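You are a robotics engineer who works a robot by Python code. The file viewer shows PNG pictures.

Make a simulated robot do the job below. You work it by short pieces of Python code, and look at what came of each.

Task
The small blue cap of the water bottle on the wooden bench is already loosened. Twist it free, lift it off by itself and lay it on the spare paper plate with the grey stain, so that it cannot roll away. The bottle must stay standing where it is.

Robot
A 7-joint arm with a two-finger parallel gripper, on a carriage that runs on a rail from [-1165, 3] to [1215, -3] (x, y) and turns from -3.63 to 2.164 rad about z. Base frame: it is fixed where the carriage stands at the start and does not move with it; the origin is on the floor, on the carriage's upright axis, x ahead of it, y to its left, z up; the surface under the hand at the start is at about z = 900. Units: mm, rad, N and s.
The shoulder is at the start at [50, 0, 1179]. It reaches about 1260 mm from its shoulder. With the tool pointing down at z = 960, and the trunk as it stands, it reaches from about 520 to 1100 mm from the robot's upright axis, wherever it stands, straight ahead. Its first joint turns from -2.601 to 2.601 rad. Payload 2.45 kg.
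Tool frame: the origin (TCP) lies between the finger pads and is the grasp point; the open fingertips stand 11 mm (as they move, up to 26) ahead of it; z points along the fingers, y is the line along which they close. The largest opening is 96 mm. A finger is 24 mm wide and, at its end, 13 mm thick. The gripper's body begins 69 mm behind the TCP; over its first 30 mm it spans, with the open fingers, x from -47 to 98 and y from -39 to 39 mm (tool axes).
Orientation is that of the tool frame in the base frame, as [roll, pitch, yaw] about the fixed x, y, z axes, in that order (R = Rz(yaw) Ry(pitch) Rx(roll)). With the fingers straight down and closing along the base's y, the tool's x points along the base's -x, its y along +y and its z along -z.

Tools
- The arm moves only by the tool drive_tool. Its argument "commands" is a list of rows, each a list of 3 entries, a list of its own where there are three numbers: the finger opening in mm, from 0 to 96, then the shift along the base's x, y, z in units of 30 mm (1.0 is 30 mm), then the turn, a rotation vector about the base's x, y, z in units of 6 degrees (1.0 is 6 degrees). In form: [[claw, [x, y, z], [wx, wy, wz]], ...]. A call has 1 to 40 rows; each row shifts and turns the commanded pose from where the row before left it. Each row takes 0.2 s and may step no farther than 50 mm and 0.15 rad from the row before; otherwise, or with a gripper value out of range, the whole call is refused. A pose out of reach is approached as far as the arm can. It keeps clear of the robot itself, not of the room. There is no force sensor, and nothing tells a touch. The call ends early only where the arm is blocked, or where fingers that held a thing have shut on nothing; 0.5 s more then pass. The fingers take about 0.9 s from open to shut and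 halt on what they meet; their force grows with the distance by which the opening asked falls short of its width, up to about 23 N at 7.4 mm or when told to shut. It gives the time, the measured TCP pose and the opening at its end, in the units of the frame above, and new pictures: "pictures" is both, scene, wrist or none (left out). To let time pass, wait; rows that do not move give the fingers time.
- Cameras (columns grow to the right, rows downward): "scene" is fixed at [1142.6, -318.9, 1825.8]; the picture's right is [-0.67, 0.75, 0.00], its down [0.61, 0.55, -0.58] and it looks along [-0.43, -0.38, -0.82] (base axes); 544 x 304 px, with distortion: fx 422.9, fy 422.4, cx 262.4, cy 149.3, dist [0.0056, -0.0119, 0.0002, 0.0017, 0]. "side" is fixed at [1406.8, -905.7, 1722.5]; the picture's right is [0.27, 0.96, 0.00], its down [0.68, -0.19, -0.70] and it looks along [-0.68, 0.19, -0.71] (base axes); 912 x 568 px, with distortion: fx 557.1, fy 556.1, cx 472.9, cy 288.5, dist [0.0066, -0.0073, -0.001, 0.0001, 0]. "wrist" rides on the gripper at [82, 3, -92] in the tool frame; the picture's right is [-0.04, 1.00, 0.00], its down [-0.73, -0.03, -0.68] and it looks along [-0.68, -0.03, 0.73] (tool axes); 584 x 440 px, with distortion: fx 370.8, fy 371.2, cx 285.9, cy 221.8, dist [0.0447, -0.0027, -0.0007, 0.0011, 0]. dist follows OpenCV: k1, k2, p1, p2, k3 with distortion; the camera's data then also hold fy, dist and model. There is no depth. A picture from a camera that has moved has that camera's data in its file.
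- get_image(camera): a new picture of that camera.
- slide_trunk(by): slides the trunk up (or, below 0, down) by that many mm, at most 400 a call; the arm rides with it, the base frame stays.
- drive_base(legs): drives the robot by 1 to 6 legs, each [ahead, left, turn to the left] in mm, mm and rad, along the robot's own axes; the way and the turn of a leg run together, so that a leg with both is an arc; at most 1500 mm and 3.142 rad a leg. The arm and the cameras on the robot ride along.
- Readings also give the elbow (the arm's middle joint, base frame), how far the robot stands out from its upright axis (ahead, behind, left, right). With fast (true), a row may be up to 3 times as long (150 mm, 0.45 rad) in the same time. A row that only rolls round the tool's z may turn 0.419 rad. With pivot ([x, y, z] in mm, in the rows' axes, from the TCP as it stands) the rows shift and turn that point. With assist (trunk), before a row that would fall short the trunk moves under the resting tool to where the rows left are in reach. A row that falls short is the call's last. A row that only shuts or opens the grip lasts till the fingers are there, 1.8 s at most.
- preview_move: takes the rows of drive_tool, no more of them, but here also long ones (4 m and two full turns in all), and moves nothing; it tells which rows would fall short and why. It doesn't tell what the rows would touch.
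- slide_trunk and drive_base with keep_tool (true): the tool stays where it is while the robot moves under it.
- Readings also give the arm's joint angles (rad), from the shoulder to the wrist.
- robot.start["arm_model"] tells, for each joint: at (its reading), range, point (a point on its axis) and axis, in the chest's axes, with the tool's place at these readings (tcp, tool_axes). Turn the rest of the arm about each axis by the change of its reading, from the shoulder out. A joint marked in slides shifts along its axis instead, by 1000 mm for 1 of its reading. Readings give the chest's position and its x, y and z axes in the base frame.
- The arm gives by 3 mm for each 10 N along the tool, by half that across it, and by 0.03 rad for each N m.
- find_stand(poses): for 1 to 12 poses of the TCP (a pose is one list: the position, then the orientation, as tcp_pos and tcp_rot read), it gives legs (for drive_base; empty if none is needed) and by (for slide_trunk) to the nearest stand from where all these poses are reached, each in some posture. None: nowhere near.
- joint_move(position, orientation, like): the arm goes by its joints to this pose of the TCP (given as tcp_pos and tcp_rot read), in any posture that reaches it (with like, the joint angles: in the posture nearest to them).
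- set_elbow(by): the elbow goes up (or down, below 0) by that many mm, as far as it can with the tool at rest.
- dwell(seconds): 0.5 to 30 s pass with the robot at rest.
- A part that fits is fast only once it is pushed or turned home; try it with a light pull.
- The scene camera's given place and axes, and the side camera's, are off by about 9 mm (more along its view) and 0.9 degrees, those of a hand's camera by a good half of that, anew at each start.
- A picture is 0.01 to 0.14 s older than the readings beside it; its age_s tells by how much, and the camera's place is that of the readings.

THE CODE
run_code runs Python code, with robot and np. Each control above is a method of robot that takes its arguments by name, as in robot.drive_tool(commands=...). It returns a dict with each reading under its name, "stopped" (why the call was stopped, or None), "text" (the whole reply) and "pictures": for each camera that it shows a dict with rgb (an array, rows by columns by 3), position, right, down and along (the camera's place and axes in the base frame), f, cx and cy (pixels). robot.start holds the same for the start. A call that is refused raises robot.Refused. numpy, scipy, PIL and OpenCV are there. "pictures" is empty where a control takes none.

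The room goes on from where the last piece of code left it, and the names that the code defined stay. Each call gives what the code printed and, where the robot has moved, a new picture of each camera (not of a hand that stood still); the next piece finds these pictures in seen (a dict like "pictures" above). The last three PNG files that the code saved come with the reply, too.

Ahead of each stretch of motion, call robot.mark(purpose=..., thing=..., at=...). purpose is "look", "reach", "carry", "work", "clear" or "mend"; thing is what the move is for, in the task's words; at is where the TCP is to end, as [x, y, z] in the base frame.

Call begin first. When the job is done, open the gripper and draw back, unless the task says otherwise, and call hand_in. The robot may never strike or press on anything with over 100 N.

Request:
begin()

```text
The code runs in /workdir/runs/start0.
time_s: 0.0
tcp_pos: [525.1, -511.2, 1299.3]
tcp_rot: [-3.135, 0.009, -3.141]
width: 96.2
joint angles: [0.822, 2.021, 0.157, 0.157, 0.0, -2.011, -0.822]
elbow: [460.7, -443.0, 1474.1]
trunk travel left (down, up): [-684.0, 26.0]
robot x, y, heading: [3.9, -1.8, 0.001]
stands out: [1425.0, 1376.0, 290.0, 581.0]
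chest position: [0.8, 0.1, 1179.8]
chest axes: [[1.0, 0.0, 0.0], [0.0, 1.0, 0.0], [0.0, 0.0, 1.0]]
at 0 s; pictures: scene, wrist, side
```

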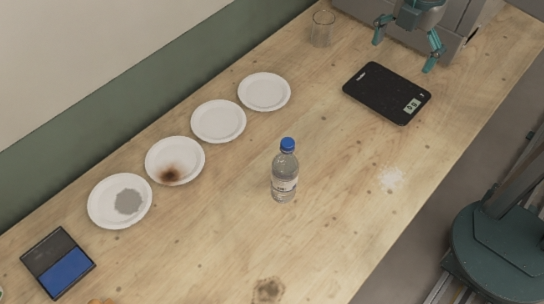

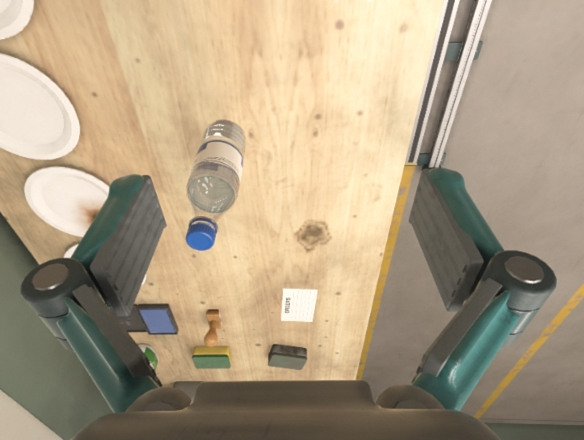

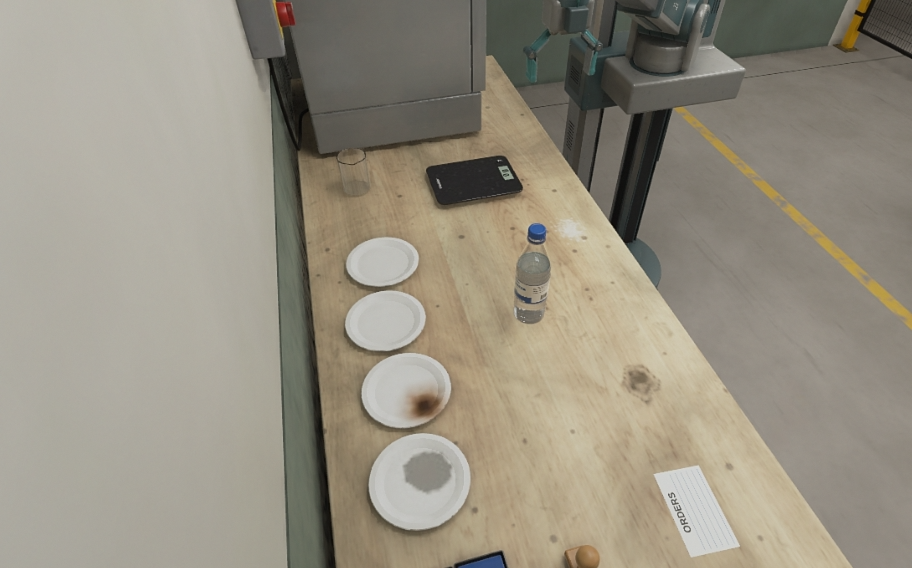

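```python
import cv2, json
from PIL import Image
S=robot.start
print({k:v for k,v in S.items() if k not in('pictures',)})
for k,p in S['pictures'].items():
    print(k,{a:b for a,b in p.items() if a!='rgb'})
def crop(p,box,s,name):
    im=Image.fromarray(np.asarray(p['rgb']).astype(np.uint8)).crop(box)
    im=im.resize((im.width*s,im.height*s),Image.BICUBIC); im.save(name)
P0=S['pictures']
crop(P0['scene'],(255,125,315,215),9,'a.png')
crop(P0['side'],(495,210,575,330),8,'b.png')
crop(P0['wrist'],(165,110,265,260),7,'c.png')
```

```text
{'stopped': None, 'text': 'time_s: 0.0\ntcp_pos: [525.1, -511.2, 1299.3]\ntcp_rot: [-3.135, 0.009, -3.141]\nwidth: 96.2\njoint angles: [0.822, 2.021, 0.157, 0.157, 0.0, -2.011, -0.822]\nelbow: [460.7, -443.0, 1474.1]\ntrunk travel left (down, up): [-684.0, 26.0]\nrobot x, y, heading: [3.9, -1.8, 0.001]\nstands out: [1425.0, 1376.0, 290.0, 581.0]\nchest position: [0.8, 0.1, 1179.8]\nchest axes: [[1.0, 0.0, 0.0], [0.0, 1.0, 0.0], [0.0, 0.0, 1.0]]', 'time_s': 0.0, 'tcp_pos': [525.1, -511.2, 1299.3], 'tcp_rot': [-3.135, 0.009, -3.141], 'width': 96.2, 'joint angles': [0.822, 2.021, 0.157, 0.157, 0.0, -2.011, -0.822], 'elbow': [460.7, -443.0, 1474.1], 'trunk travel left (down, up)': [-684.0, 26.0], 'robot x, y, heading': [3.9, -1.8, 0.001], 'stands out': [1425.0, 1376.0, 290.0, 581.0], 'chest position': [0.8, 0.1, 1179.8], 'chest axes': [[1.0, 0.0, 0.0], [0.0, 1.0, 0.0], [0.0, 0.0, 1.0]], 'arm_model': {'at': [0.82188, 2.02196, 0.15656, 0.15656, 0.00052, -2.00992, -0.82135], 'range': [[-2.56563, 2.56563], [0.66323, 2.40855], [0.0, 0.29671], [0.0, 0.29671], [-2.86234, 2.86234], [-2.00713, 2.00713], [-3.00197, 3.00197]], 'point': [[50.0, 0.0, -130.0], [50.0, 0.0, 0.0], [354.2, -327.3, 216.4], [462.4, -443.6, 293.4], [462.4, -443.6, 293.4], [523.6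, -509.5, 337.0], [524.2, -510.1, 272.0]], 'axis': [[0.0, 0.0, -1.0], [-0.7324, -0.6808, 0.0], [0.6127, -0.6592, 0.4359], [0.6127, -0.6592, 0.4359], [0.6127, -0.6592, 0.4359], [-0.7323, -0.681, -0.0004], [0.0084, -0.0084, -0.9999]], 'slides': [False, False, True, True, False, False, False], 'tcp': [525.4, -511.3, 120.4], 'tool_axes': [[-1.0, 0.0002, -0.0084], [0.0003, 1.0, -0.0084], [0.0084, -0.0084, -0.9999]]}}
scene {'position': array([1142.6, -318.9, 1825.8]), 'right': array([-0.6667,  0.7453,  0.    ]), 'down': array([ 0.6094,  0.5452, -0.5756]), 'along': array([-0.429 , -0.3838, -0.8177]), 'f': 422.9, 'cx': 262.4, 'cy': 149.3, 'fy': 422.4, 'dist': array([ 0.0056, -0.0119,  0.0002,  0.0017,  0.    ]), 'model': 'radial', 'age_s': 0.04}
wrist {'position': array([ 443.1, -507.9, 1391.7]), 'right': array([ 0.0414,  0.9992, -0.0091]), 'down': array([ 0.7274, -0.0239,  0.6857]), 'along': array([ 0.685 , -0.0349, -0.7278]), 'f': 370.8, 'cx': 285.9, 'cy': 221.8, 'fy': 371.2, 'dist': array([ 0.0447, -0.0027, -0.0007,  0.0011,  0.    ]), 'model': 'radial', 'age_s': 0.018}
side {'position': array([1406.8, -905.7, 1722.5]), 'right': array([0.2672, 0.9636, 0.    ]), 'down': array([ 0.6847, -0.1898, -0.7037]), 'along': array([-0.6781,  0.188 , -0.7105]), 'f': 557.1, 'cx': 472.9, 'cy': 288.5, 'fy': 556.1, 'dist': array([ 0.0066, -0.0073, -0.001 ,  0.0001,  0.    ]), 'model': 'radial', 'age_s': 0.028}
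at 0 s; pictures: a.png, b.png, c.png
```

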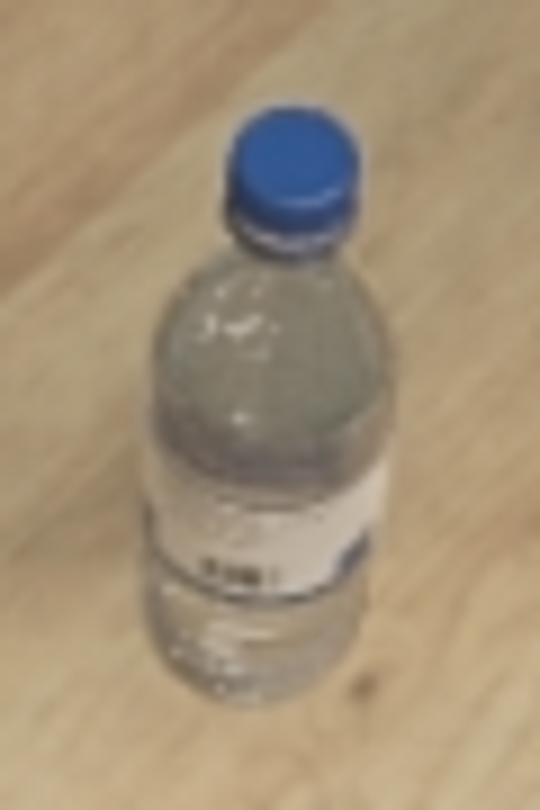

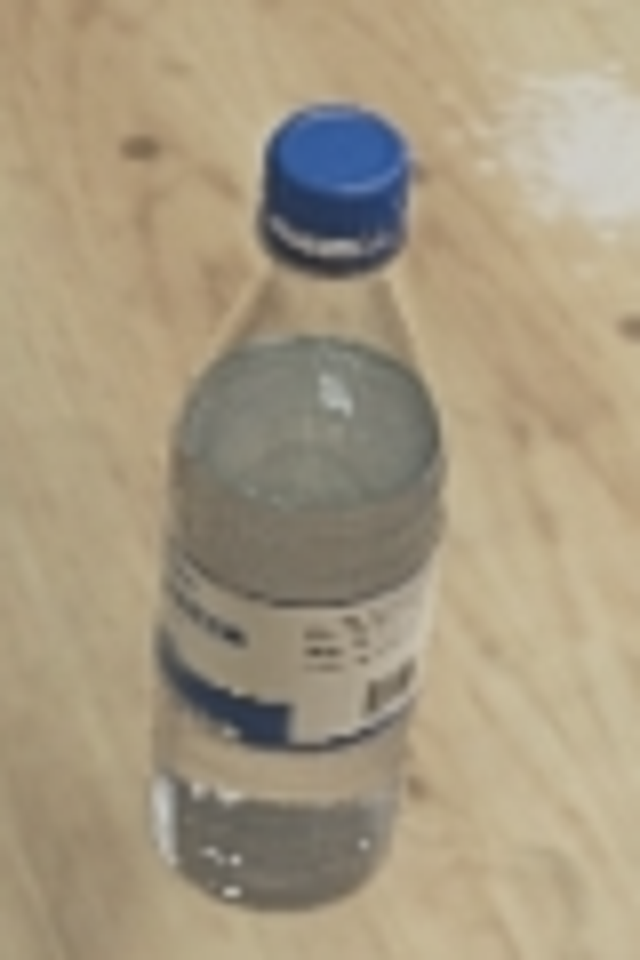

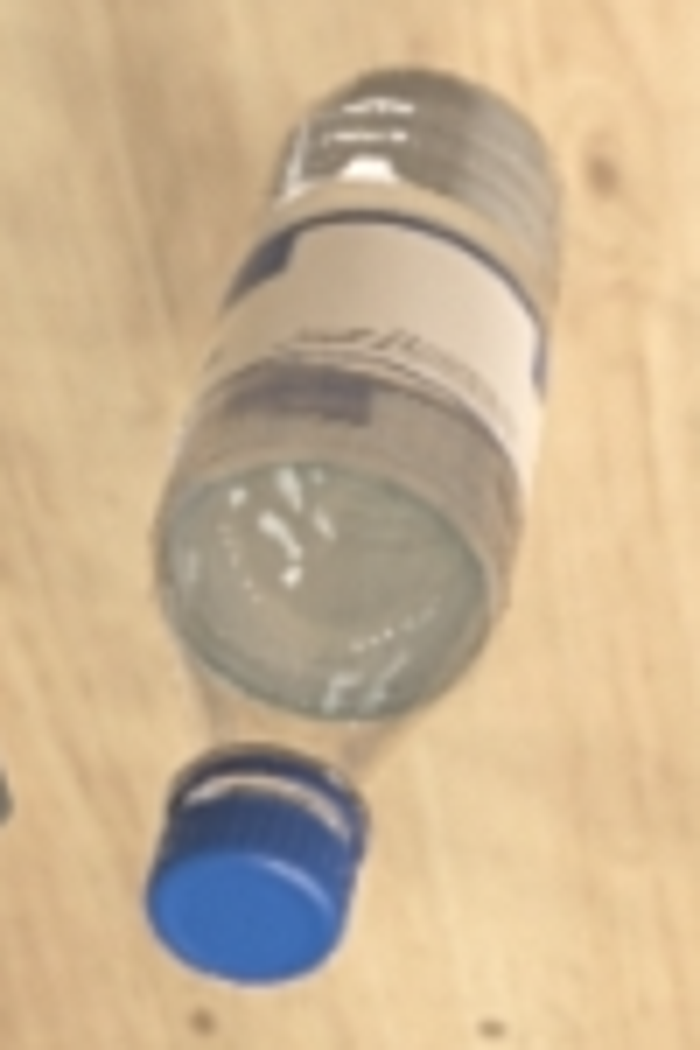

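```python
from scipy.spatial.transform import Rotation as Rot
from scipy.optimize import least_squares
def Kmat(p): return np.array([[p['f'],0,p['cx']],[0,p['fy'],p['cy']],[0,0,1.]])
def Rc(p): return np.array([p['right'],p['down'],p['along']]).T
def ray(p,uv):
    n=cv2.undistortPoints(np.array([[uv]],float),Kmat(p),np.array(p['dist'],float))[0,0]
    d=Rc(p)@np.array([n[0],n[1],1]); return np.array(p['position'],float),d/np.linalg.norm(d)
def proj(p,X):
    X=np.atleast_2d(X).astype(float); c=(X-p['position'])@Rc(p)
    return cv2.projectPoints(c,np.zeros(3),np.zeros(3),Kmat(p),np.array(p['dist'],float))[0][:,0]
def tri(rs):
    A=sum(np.eye(3)-np.outer(d,d) for o,d in rs); b=sum((np.eye(3)-np.outer(d,d))@o for o,d in rs)
    X=np.linalg.solve(A,b); return X,[np.linalg.norm(np.cross(X-o,d)) for o,d in rs]
def onz(p,uv,z):
    o,d=ray(p,uv); return o+d*(z-o[2])/d[2]
obs={'scene':(287.2,142.1),'side':(536.8,228.0),'wrist':(199.5,240.2)}
print(tri([ray(P0[k],v) for k,v in obs.items()]))
for a,b in [('scene','side'),('scene','wrist'),('side','wrist')]: print(a,b,tri([ray(P0[a],obs[a]),ray(P0[b],obs[b])]))
# knot
kn={'scene':(268,290),'side':(640.5,383),'wrist':(313,234)}
print('knot',tri([ray(P0[k],v) for k,v in kn.items()]))
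kn2={'scene':(294.7,201),'side':(546,307.6),'wrist':(250.3,134)}
print('knot2',tri([ray(P0[k],v) for k,v in kn2.items()]))
pl={'scene':(120,201),'side':(419.5,481)}
print('plate',tri([ray(P0[k],v) for k,v in pl.items()]))
for k,v in pl.items(): print(onz(P0[k],v,910))
crop(P0['side'],(340,340,500,560),5,'a.png')
crop(P0['scene'],(70,120,220,240),7,'b.png')
crop(P0['wrist'],(0,0,584,440),2,'c.png')
```

```text
(array([ 726.20585349, -613.41291588, 1124.33271288]), [np.float64(8.512662292792637), np.float64(8.231680149564989), np.float64(5.678158535714836)])
scene side (array([ 740.05076228, -613.17308545, 1140.65546603]), [np.float64(3.081385591600886), np.float64(3.0813855916007507)])
scene wrist (array([ 725.2445669 , -618.96435578, 1119.39337639]), [np.float64(4.9995758619293955), np.float64(4.999575861929311)])
side wrist (array([ 721.93458032, -608.11185955, 1122.46456121]), [np.float64(4.716572526562633), np.float64(4.71657252656262)])
knot (array([ 932.97660703, -482.55091637,  914.06538875]), [np.float64(10.35454865397226), np.float64(11.629199290675071), np.float64(5.766786676930651)])
knot2 (array([ 724.11419266, -576.25112424,  913.92253721]), [np.float64(9.978807406844162), np.float64(9.169743052900934), np.float64(6.16058767521112)])
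plate (array([1017.77393888, -883.31202819,  938.10144813]), [np.float64(5.381861497115569), np.float64(5.381861497115311)])
[1008.95167158 -904.88723784  910.        ]
[1009.46966103 -880.23944693  910.        ]
at 0 s; pictures: a.png, b.png, c.png
```

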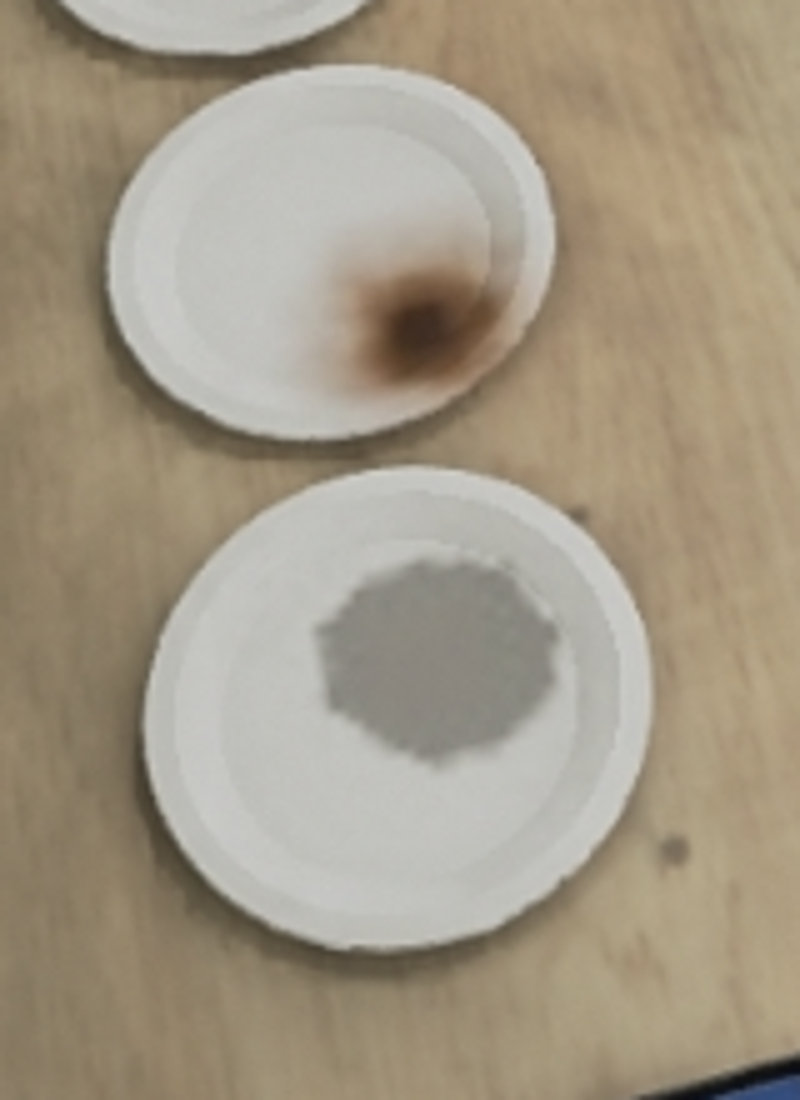

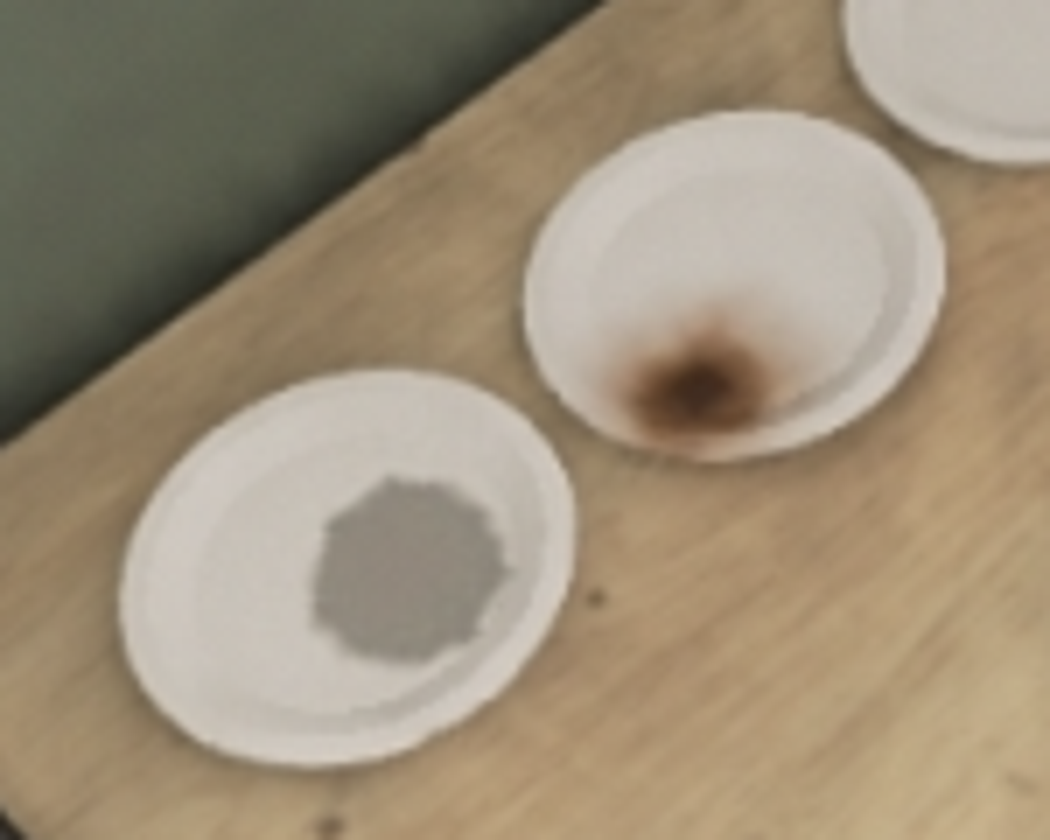

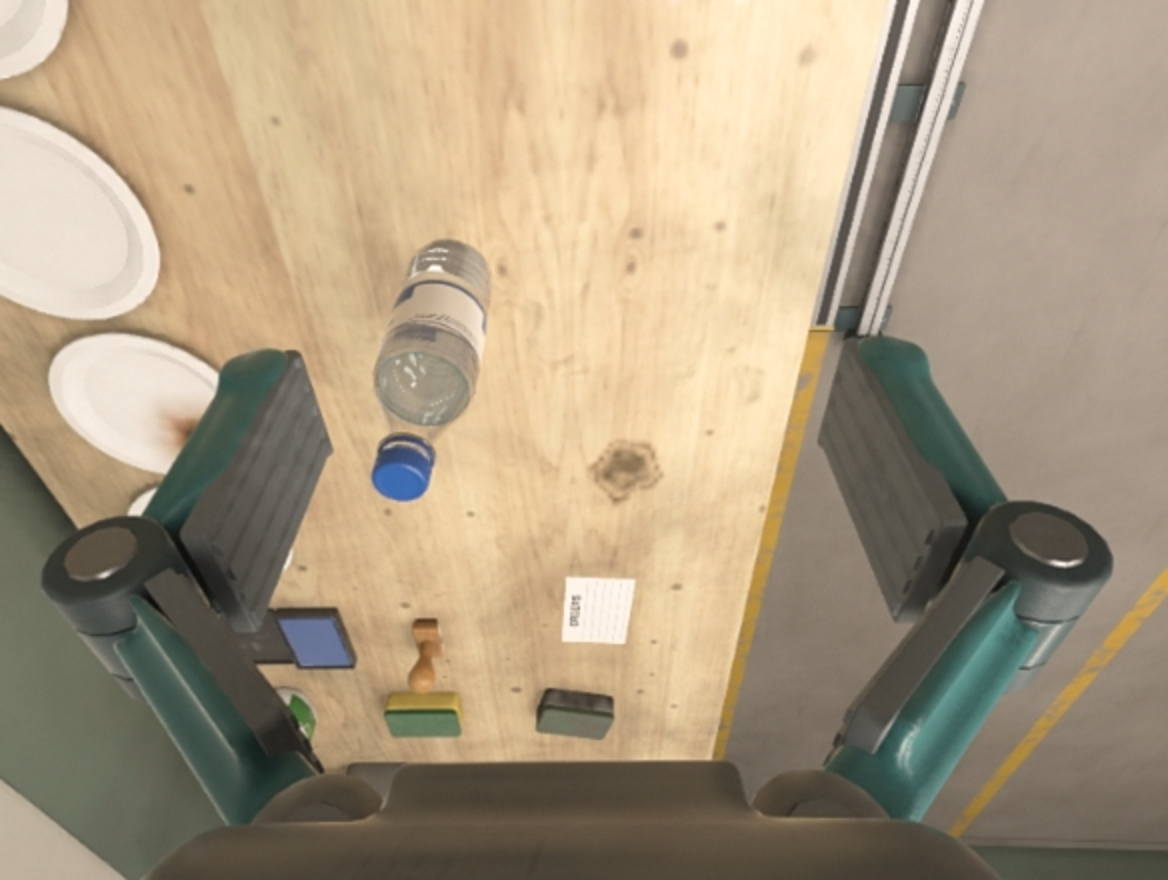

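```python
views=[dict(p=P0['wrist'],pos=np.array(S['tcp_pos']),rot=np.array(S['tcp_rot']))]
robot.mark(purpose="reach",thing="blue cap of the water bottle",at=[725,-613,1115])
r=robot.drive_base(legs=[[200,0,0]])
print(r['text'])
g=robot.get_image(camera='wrist'); print(g['text'], g.keys())
views.append(dict(p=g['pictures']['wrist'],pos=np.array(r['tcp_pos']),rot=np.array(r['tcp_rot'])))
```

```text
time_s: 1.9
tcp_pos: [727.5, -511.9, 1298.7]
tcp_rot: [-3.135, 0.009, 3.14]
width: 96.2
joint angles: [0.822, 2.021, 0.157, 0.157, 0.0, -2.011, -0.822]
elbow: [664.1, -445.0, 1471.5]
trunk travel left (down, up): [-684.0, 26.0]
robot x, y, heading: [202.2, 3.5, -0.002]
stands out: [1224.0, 1577.0, 290.0, 581.0]
chest position: [201.8, -0.0, 1178.3]
chest axes: [[1.0, -0.0014, -0.0002], [0.0014, 1.0, 0.0], [0.0002, 0.0, 1.0]]
taken dict_keys(['stopped', 'text', 'taken', 'pictures'])
at 2 s; pictures: scene, wrist, side
```

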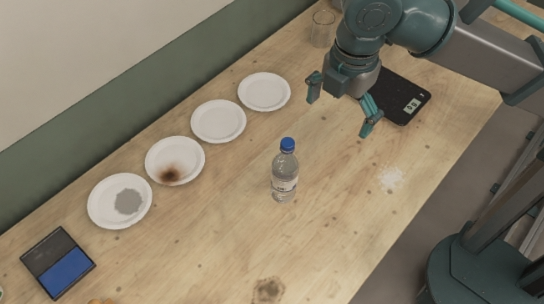

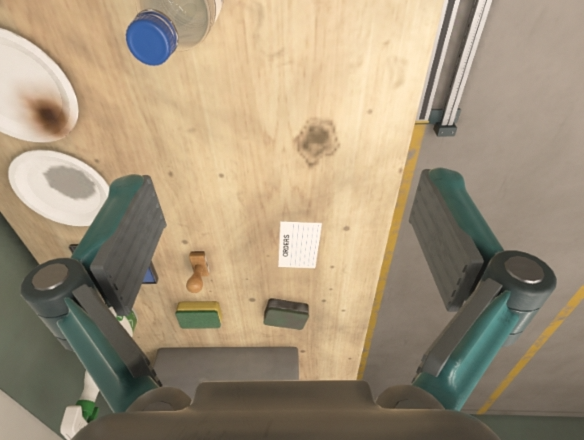

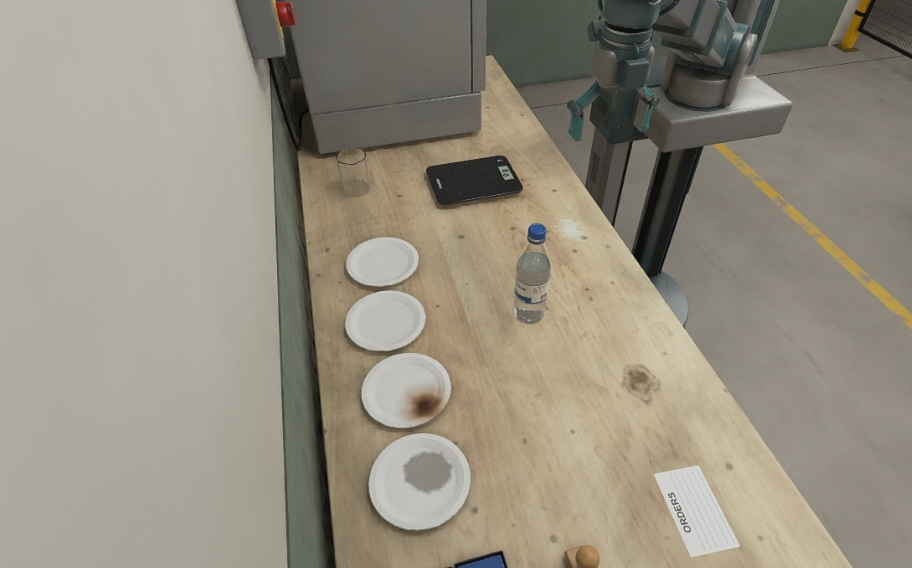

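```python
p1=views[1]['p']; print({a:b for a,b in p1.items() if a!='rgb'})
crop(p1,(115,0,195,80),10,'a.png')
def rect(p,z,x0=350,x1=1350,y0=-1050,y1=-250,s=1.0):
    xs,ys=np.meshgrid(np.arange(x0,x1,s),np.arange(y1,y0,-s))
    X=np.stack([xs.ravel(),ys.ravel(),np.full(xs.size,z)],1)
    c=(X-p['position'])@Rc(p); x=c[:,0]/c[:,2]; y=c[:,1]/c[:,2]; r2=x*x+y*y
    k1,k2,a,b,k3=p['dist']; f=1+k1*r2+k2*r2*r2
    u=(x*f+2*a*x*y+b*(r2+2*x*x))*p['f']+p['cx']; v=(y*f+a*(r2+2*y*y)+2*b*x*y)*p['fy']+p['cy']
    u[(c[:,2]<=0)|(r2>2)]=-10
    return cv2.remap(np.asarray(p['rgb']).astype(np.uint8),u.reshape(xs.shape).astype(np.float32),v.reshape(xs.shape).astype(np.float32),cv2.INTER_CUBIC)
ims=[rect(p,900) for p in (P0['scene'],P0['side'],views[0]['p'],p1)]
Image.fromarray(np.vstack([np.hstack(ims[:2]),np.hstack(ims[2:])])).save('b.png')
print(tri([ray(views[0]['p'],obs['wrist']),ray(p1,(147,41))]))
print(tri([ray(views[0]['p'],kn['wrist']),ray(p1,(317,140))]))
```

```text
{'position': array([ 643.9, -508.7, 1390.1]), 'right': array([ 0.043 ,  0.999 , -0.0085]), 'down': array([ 0.7286, -0.0256,  0.6845]), 'along': array([ 0.6836, -0.0357, -0.729 ]), 'f': 370.8, 'cx': 285.9, 'cy': 221.8, 'fy': 371.2, 'dist': array([ 0.0447, -0.0027, -0.0007,  0.0011,  0.    ]), 'model': 'radial', 'age_s': 0.019}
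(array([ 727.31310514, -613.30394066, 1114.69890267]), [np.float64(1.9798944610564064), np.float64(1.9798944610562244)])
(array([ 934.80733042, -480.68021181,  904.26290137]), [np.float64(1.4596664851163201), np.float64(1.4596664851164725)])
at 2 s; pictures: a.png, b.png
```

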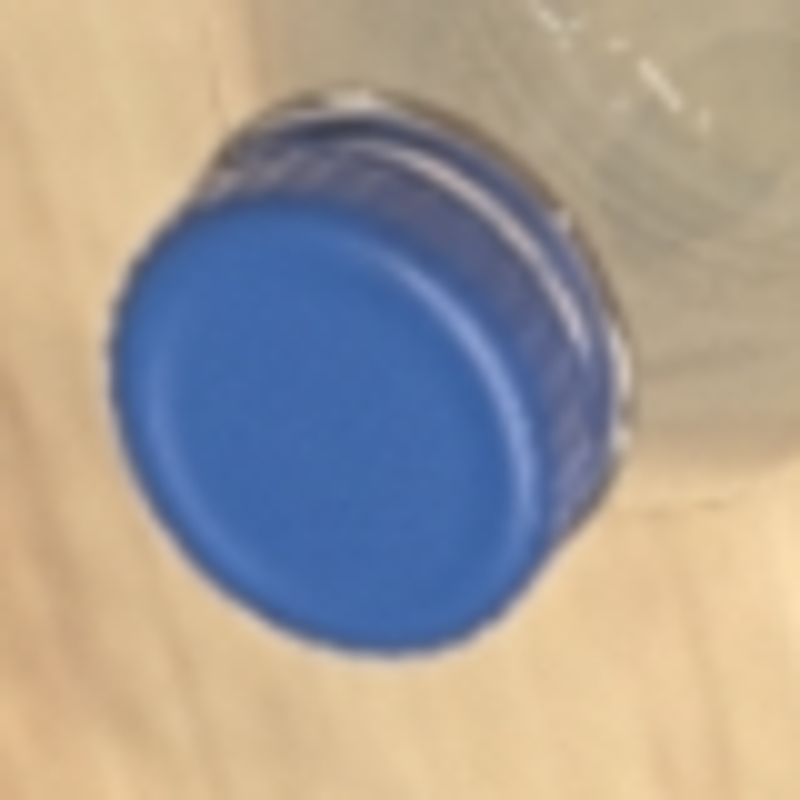

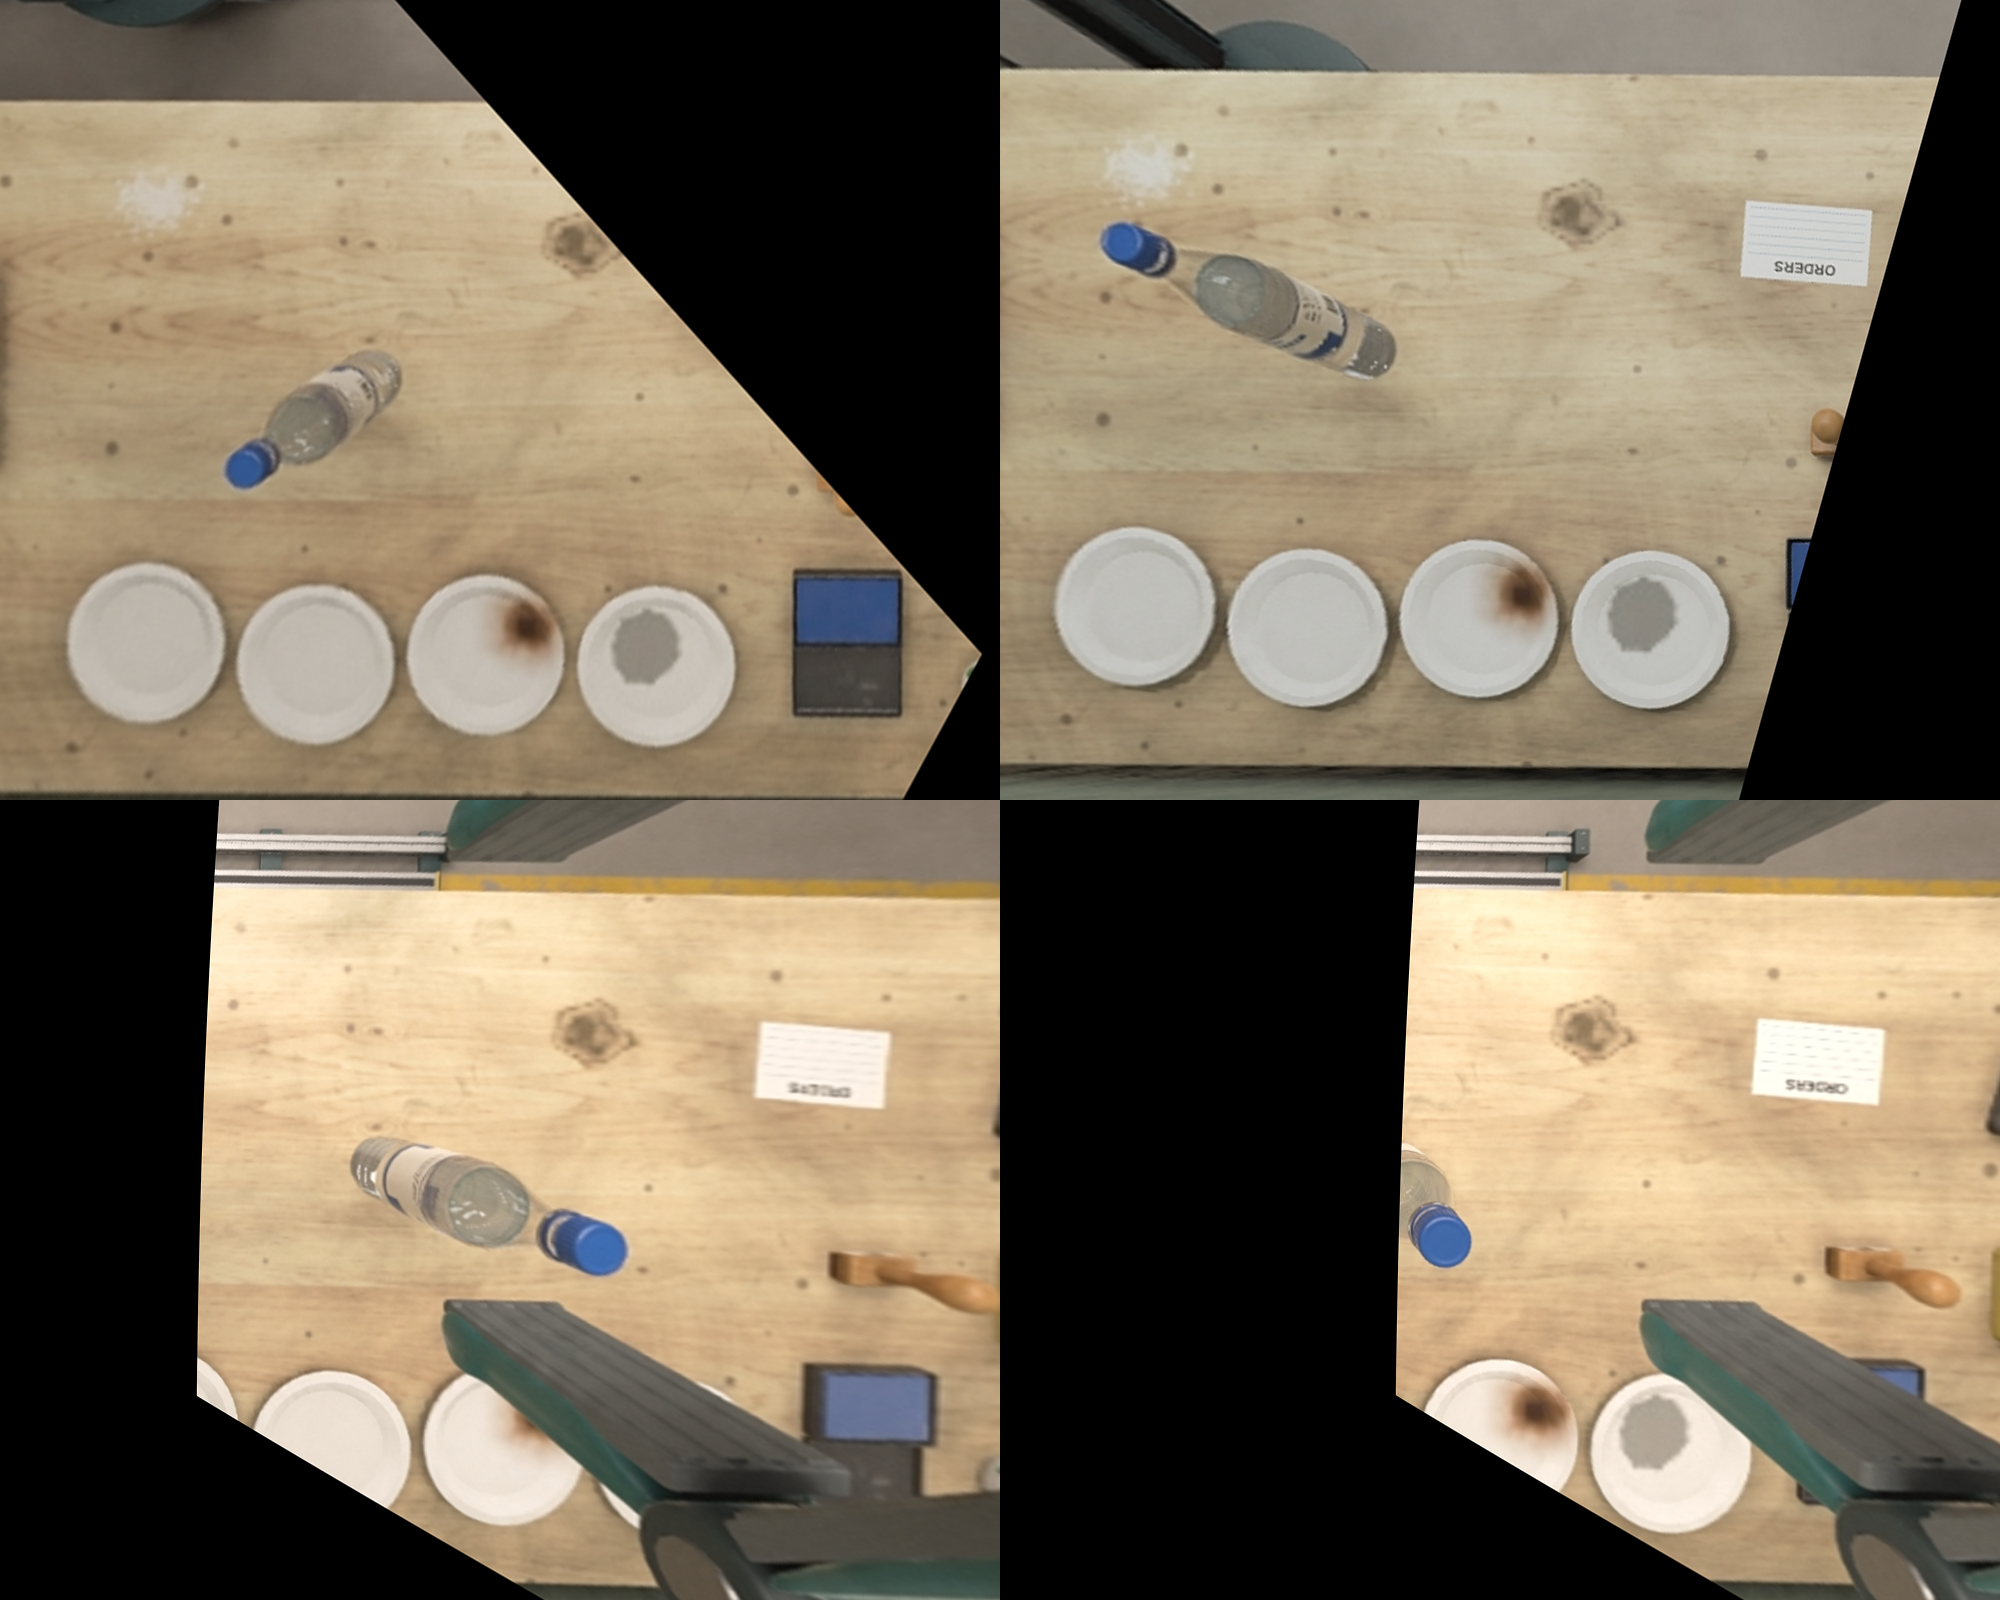

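```python
def Rt(rot): return Rot.from_euler('xyz',rot)
def down(yaw): return Rot.from_euler('xyz',[np.pi,0,yaw])
def prof(n,ramp=3):
    w=np.array([min(1,(i+1)/(ramp+1),(n-i)/(ramp+1)) for i in range(n)]); return w/w.sum()
def rows(dp,rv,n,c0,c1=None,ramp=3):
    w=prof(n,ramp); c1=c0 if c1 is None else c1; s=np.cumsum(w)
    return [[float(np.clip(c0+(c1-c0)*s[i],0,96)),(np.array(dp)*w[i]/30).tolist(),(np.degrees(np.array(rv))*w[i]/6).tolist()] for i in range(n)]
cur=r
dp=np.array([727,-613,1170])-cur['tcp_pos']
cmd=rows(dp,[0,0,-3.1],24,56,ramp=2)
print(robot.preview_move(commands=cmd)['text'])
cmd2=cmd+[[56,[0,0,-1.5],[0,0,0]]]+[[0,[0,0,0],[0,0,8]]]*6
print(robot.preview_move(commands=cmd2)['text'])
```

```text
every row is in reach
every row is in reach
at 2 s; pictures: scene, wrist, side
```

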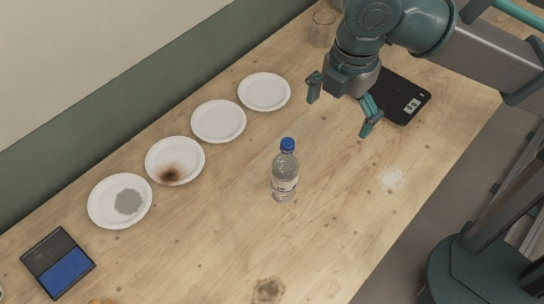

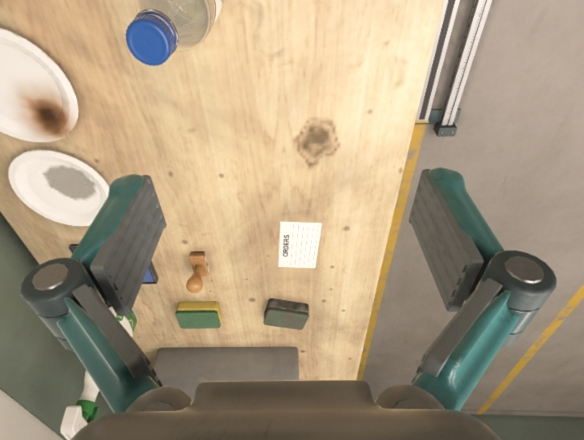

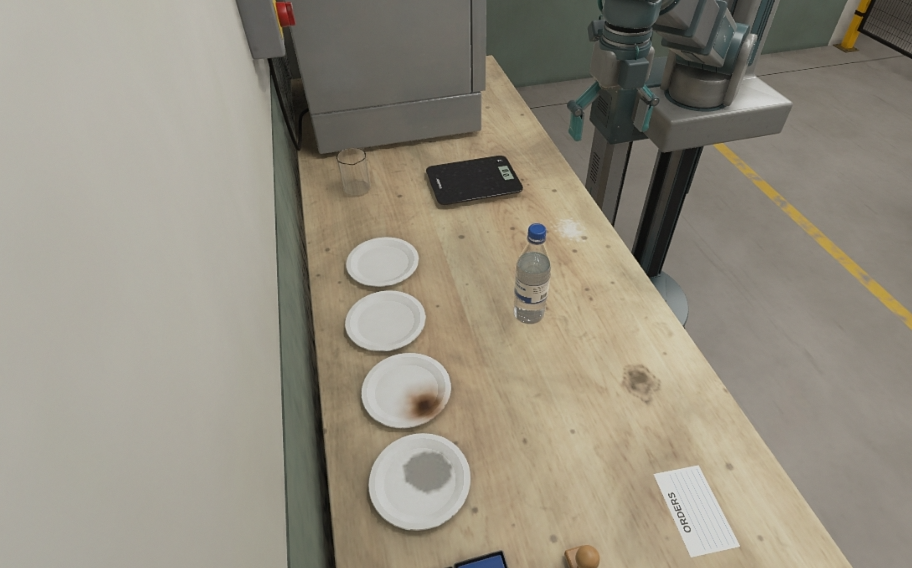

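```python
robot.mark(purpose="reach",thing="blue cap of the water bottle",at=[727,-613,1170])
cmd=rows(dp,[0,0,-3.1],24,48,ramp=2)
r=robot.drive_tool(commands=cmd); print(r['text'])
def addview(r):
    g=robot.get_image(camera='wrist')
    views.append(dict(p=g['pictures']['wrist'],pos=np.array(r['tcp_pos']),rot=np.array(r['tcp_rot']),w=r['width'])); return views[-1]['p']
p=addview(r); crop(p,(0,0,584,440),2,'a.png')
```

```text
time_s: 7.1
tcp_pos: [726.2, -614.0, 1170.9]
tcp_rot: [-3.129, 0.009, 0.044]
width: 47.8
joint angles: [0.911, 1.831, 0.173, 0.173, -0.002, -1.845, 2.185]
elbow: [669.3, -542.4, 1360.6]
joints allow a turn about the tool's z of: [0.698, -5.061]
trunk travel left (down, up): [-684.0, 26.0]
robot x, y, heading: [202.7, 3.5, -0.002]
stands out: [1223.0, 1577.0, 290.0, 668.0]
chest position: [202.1, -0.0, 1178.3]
chest axes: [[1.0, -0.0014, 0.0], [0.0014, 1.0, 0.0], [0.0, 0.0, 1.0]]
at 7 s; pictures: scene, wrist, side, a.png
```

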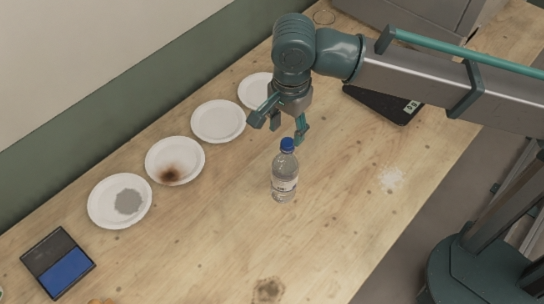

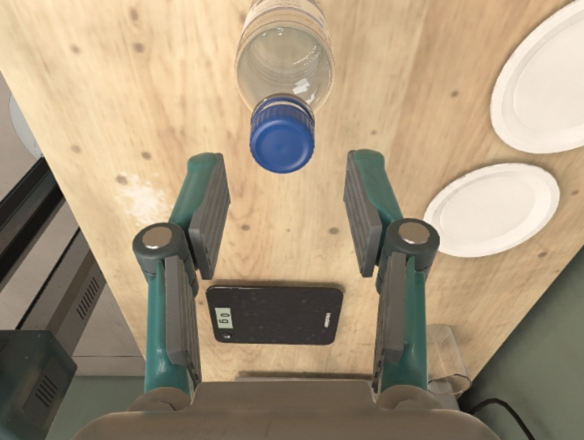

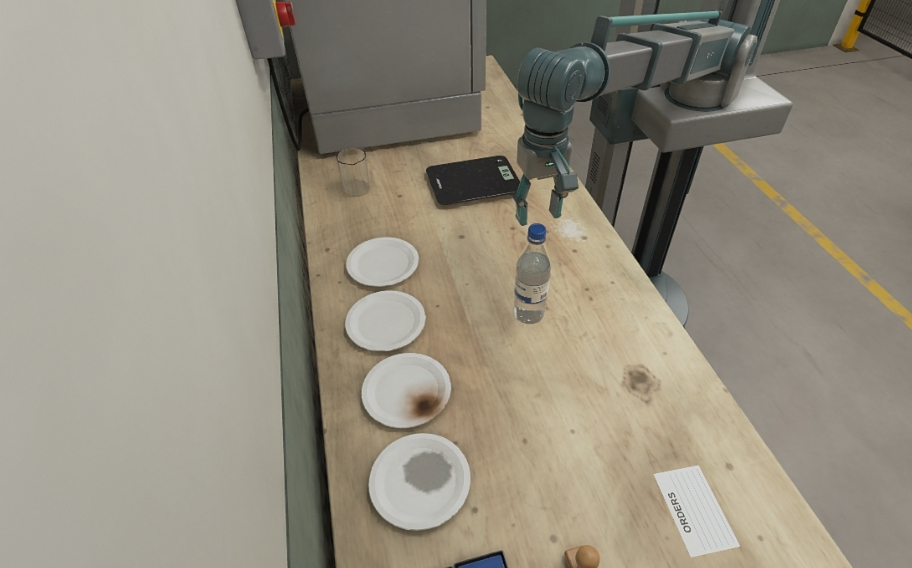

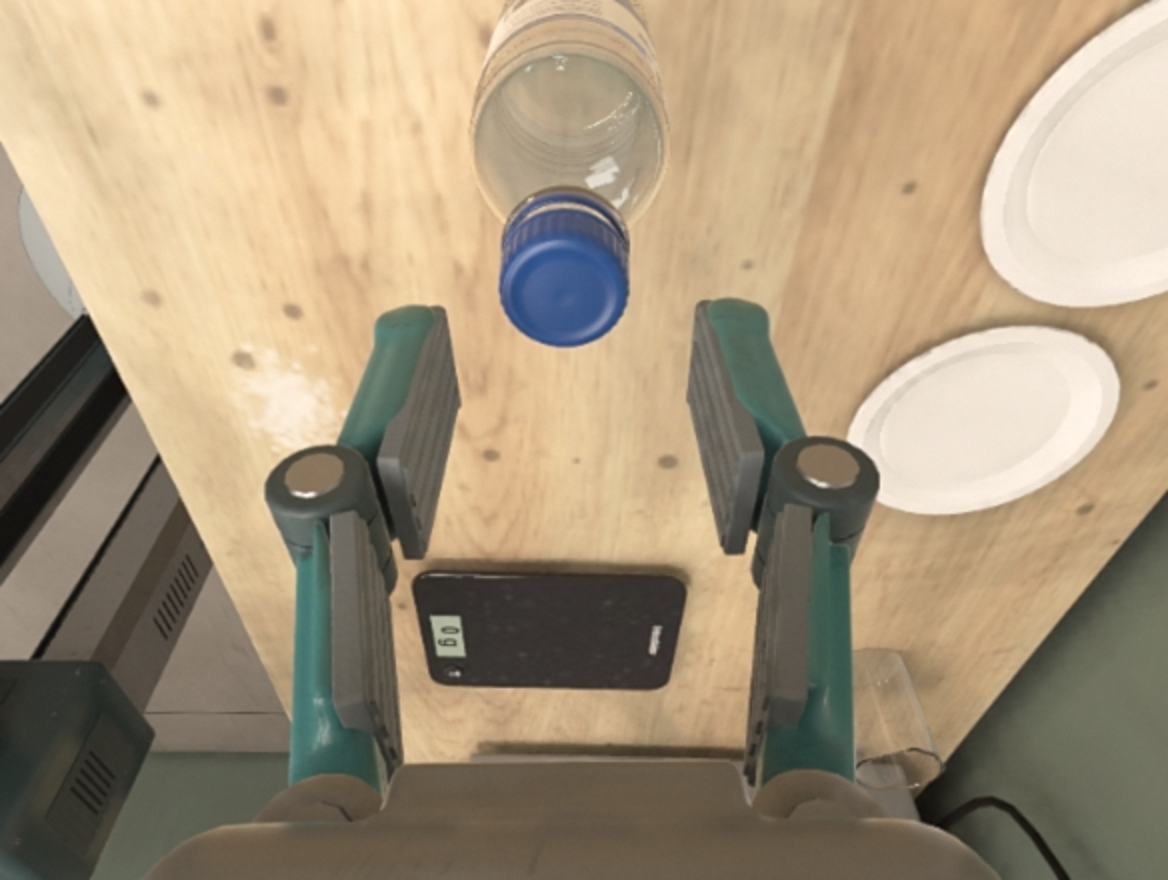

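```python
for v in views:
    R=Rt(v['rot']); print(R.inv().apply(v['p']['position']-v['pos']).round(2), (R.inv()*Rot.from_matrix(Rc(v['p']))).as_rotvec().round(4))
crop(p,(240,85,325,180),10,'a.png')
crop(p,(180,140,400,290),6,'b.png')
Image.fromarray(rect(p,900)).save('c.png')
print(tri([ray(views[0]['p'],obs['wrist']),ray(p1,(147.5,42.3)),ray(p,(282,146))]))
```

```text
[ 81.16   2.73 -93.15] [-0.5723 -0.6012  1.5291]
[ 82.78   2.46 -92.17] [-0.5715 -0.5992  1.5293]
[ 81.34   3.66 -91.89] [-0.576  -0.5978  1.5303]
(array([ 723.22535919, -611.35335651, 1121.34923779]), [np.float64(2.3426260958621112), np.float64(3.850311378976126), np.float64(1.8809406035974072)])
at 7 s; pictures: a.png, b.png, c.png
```

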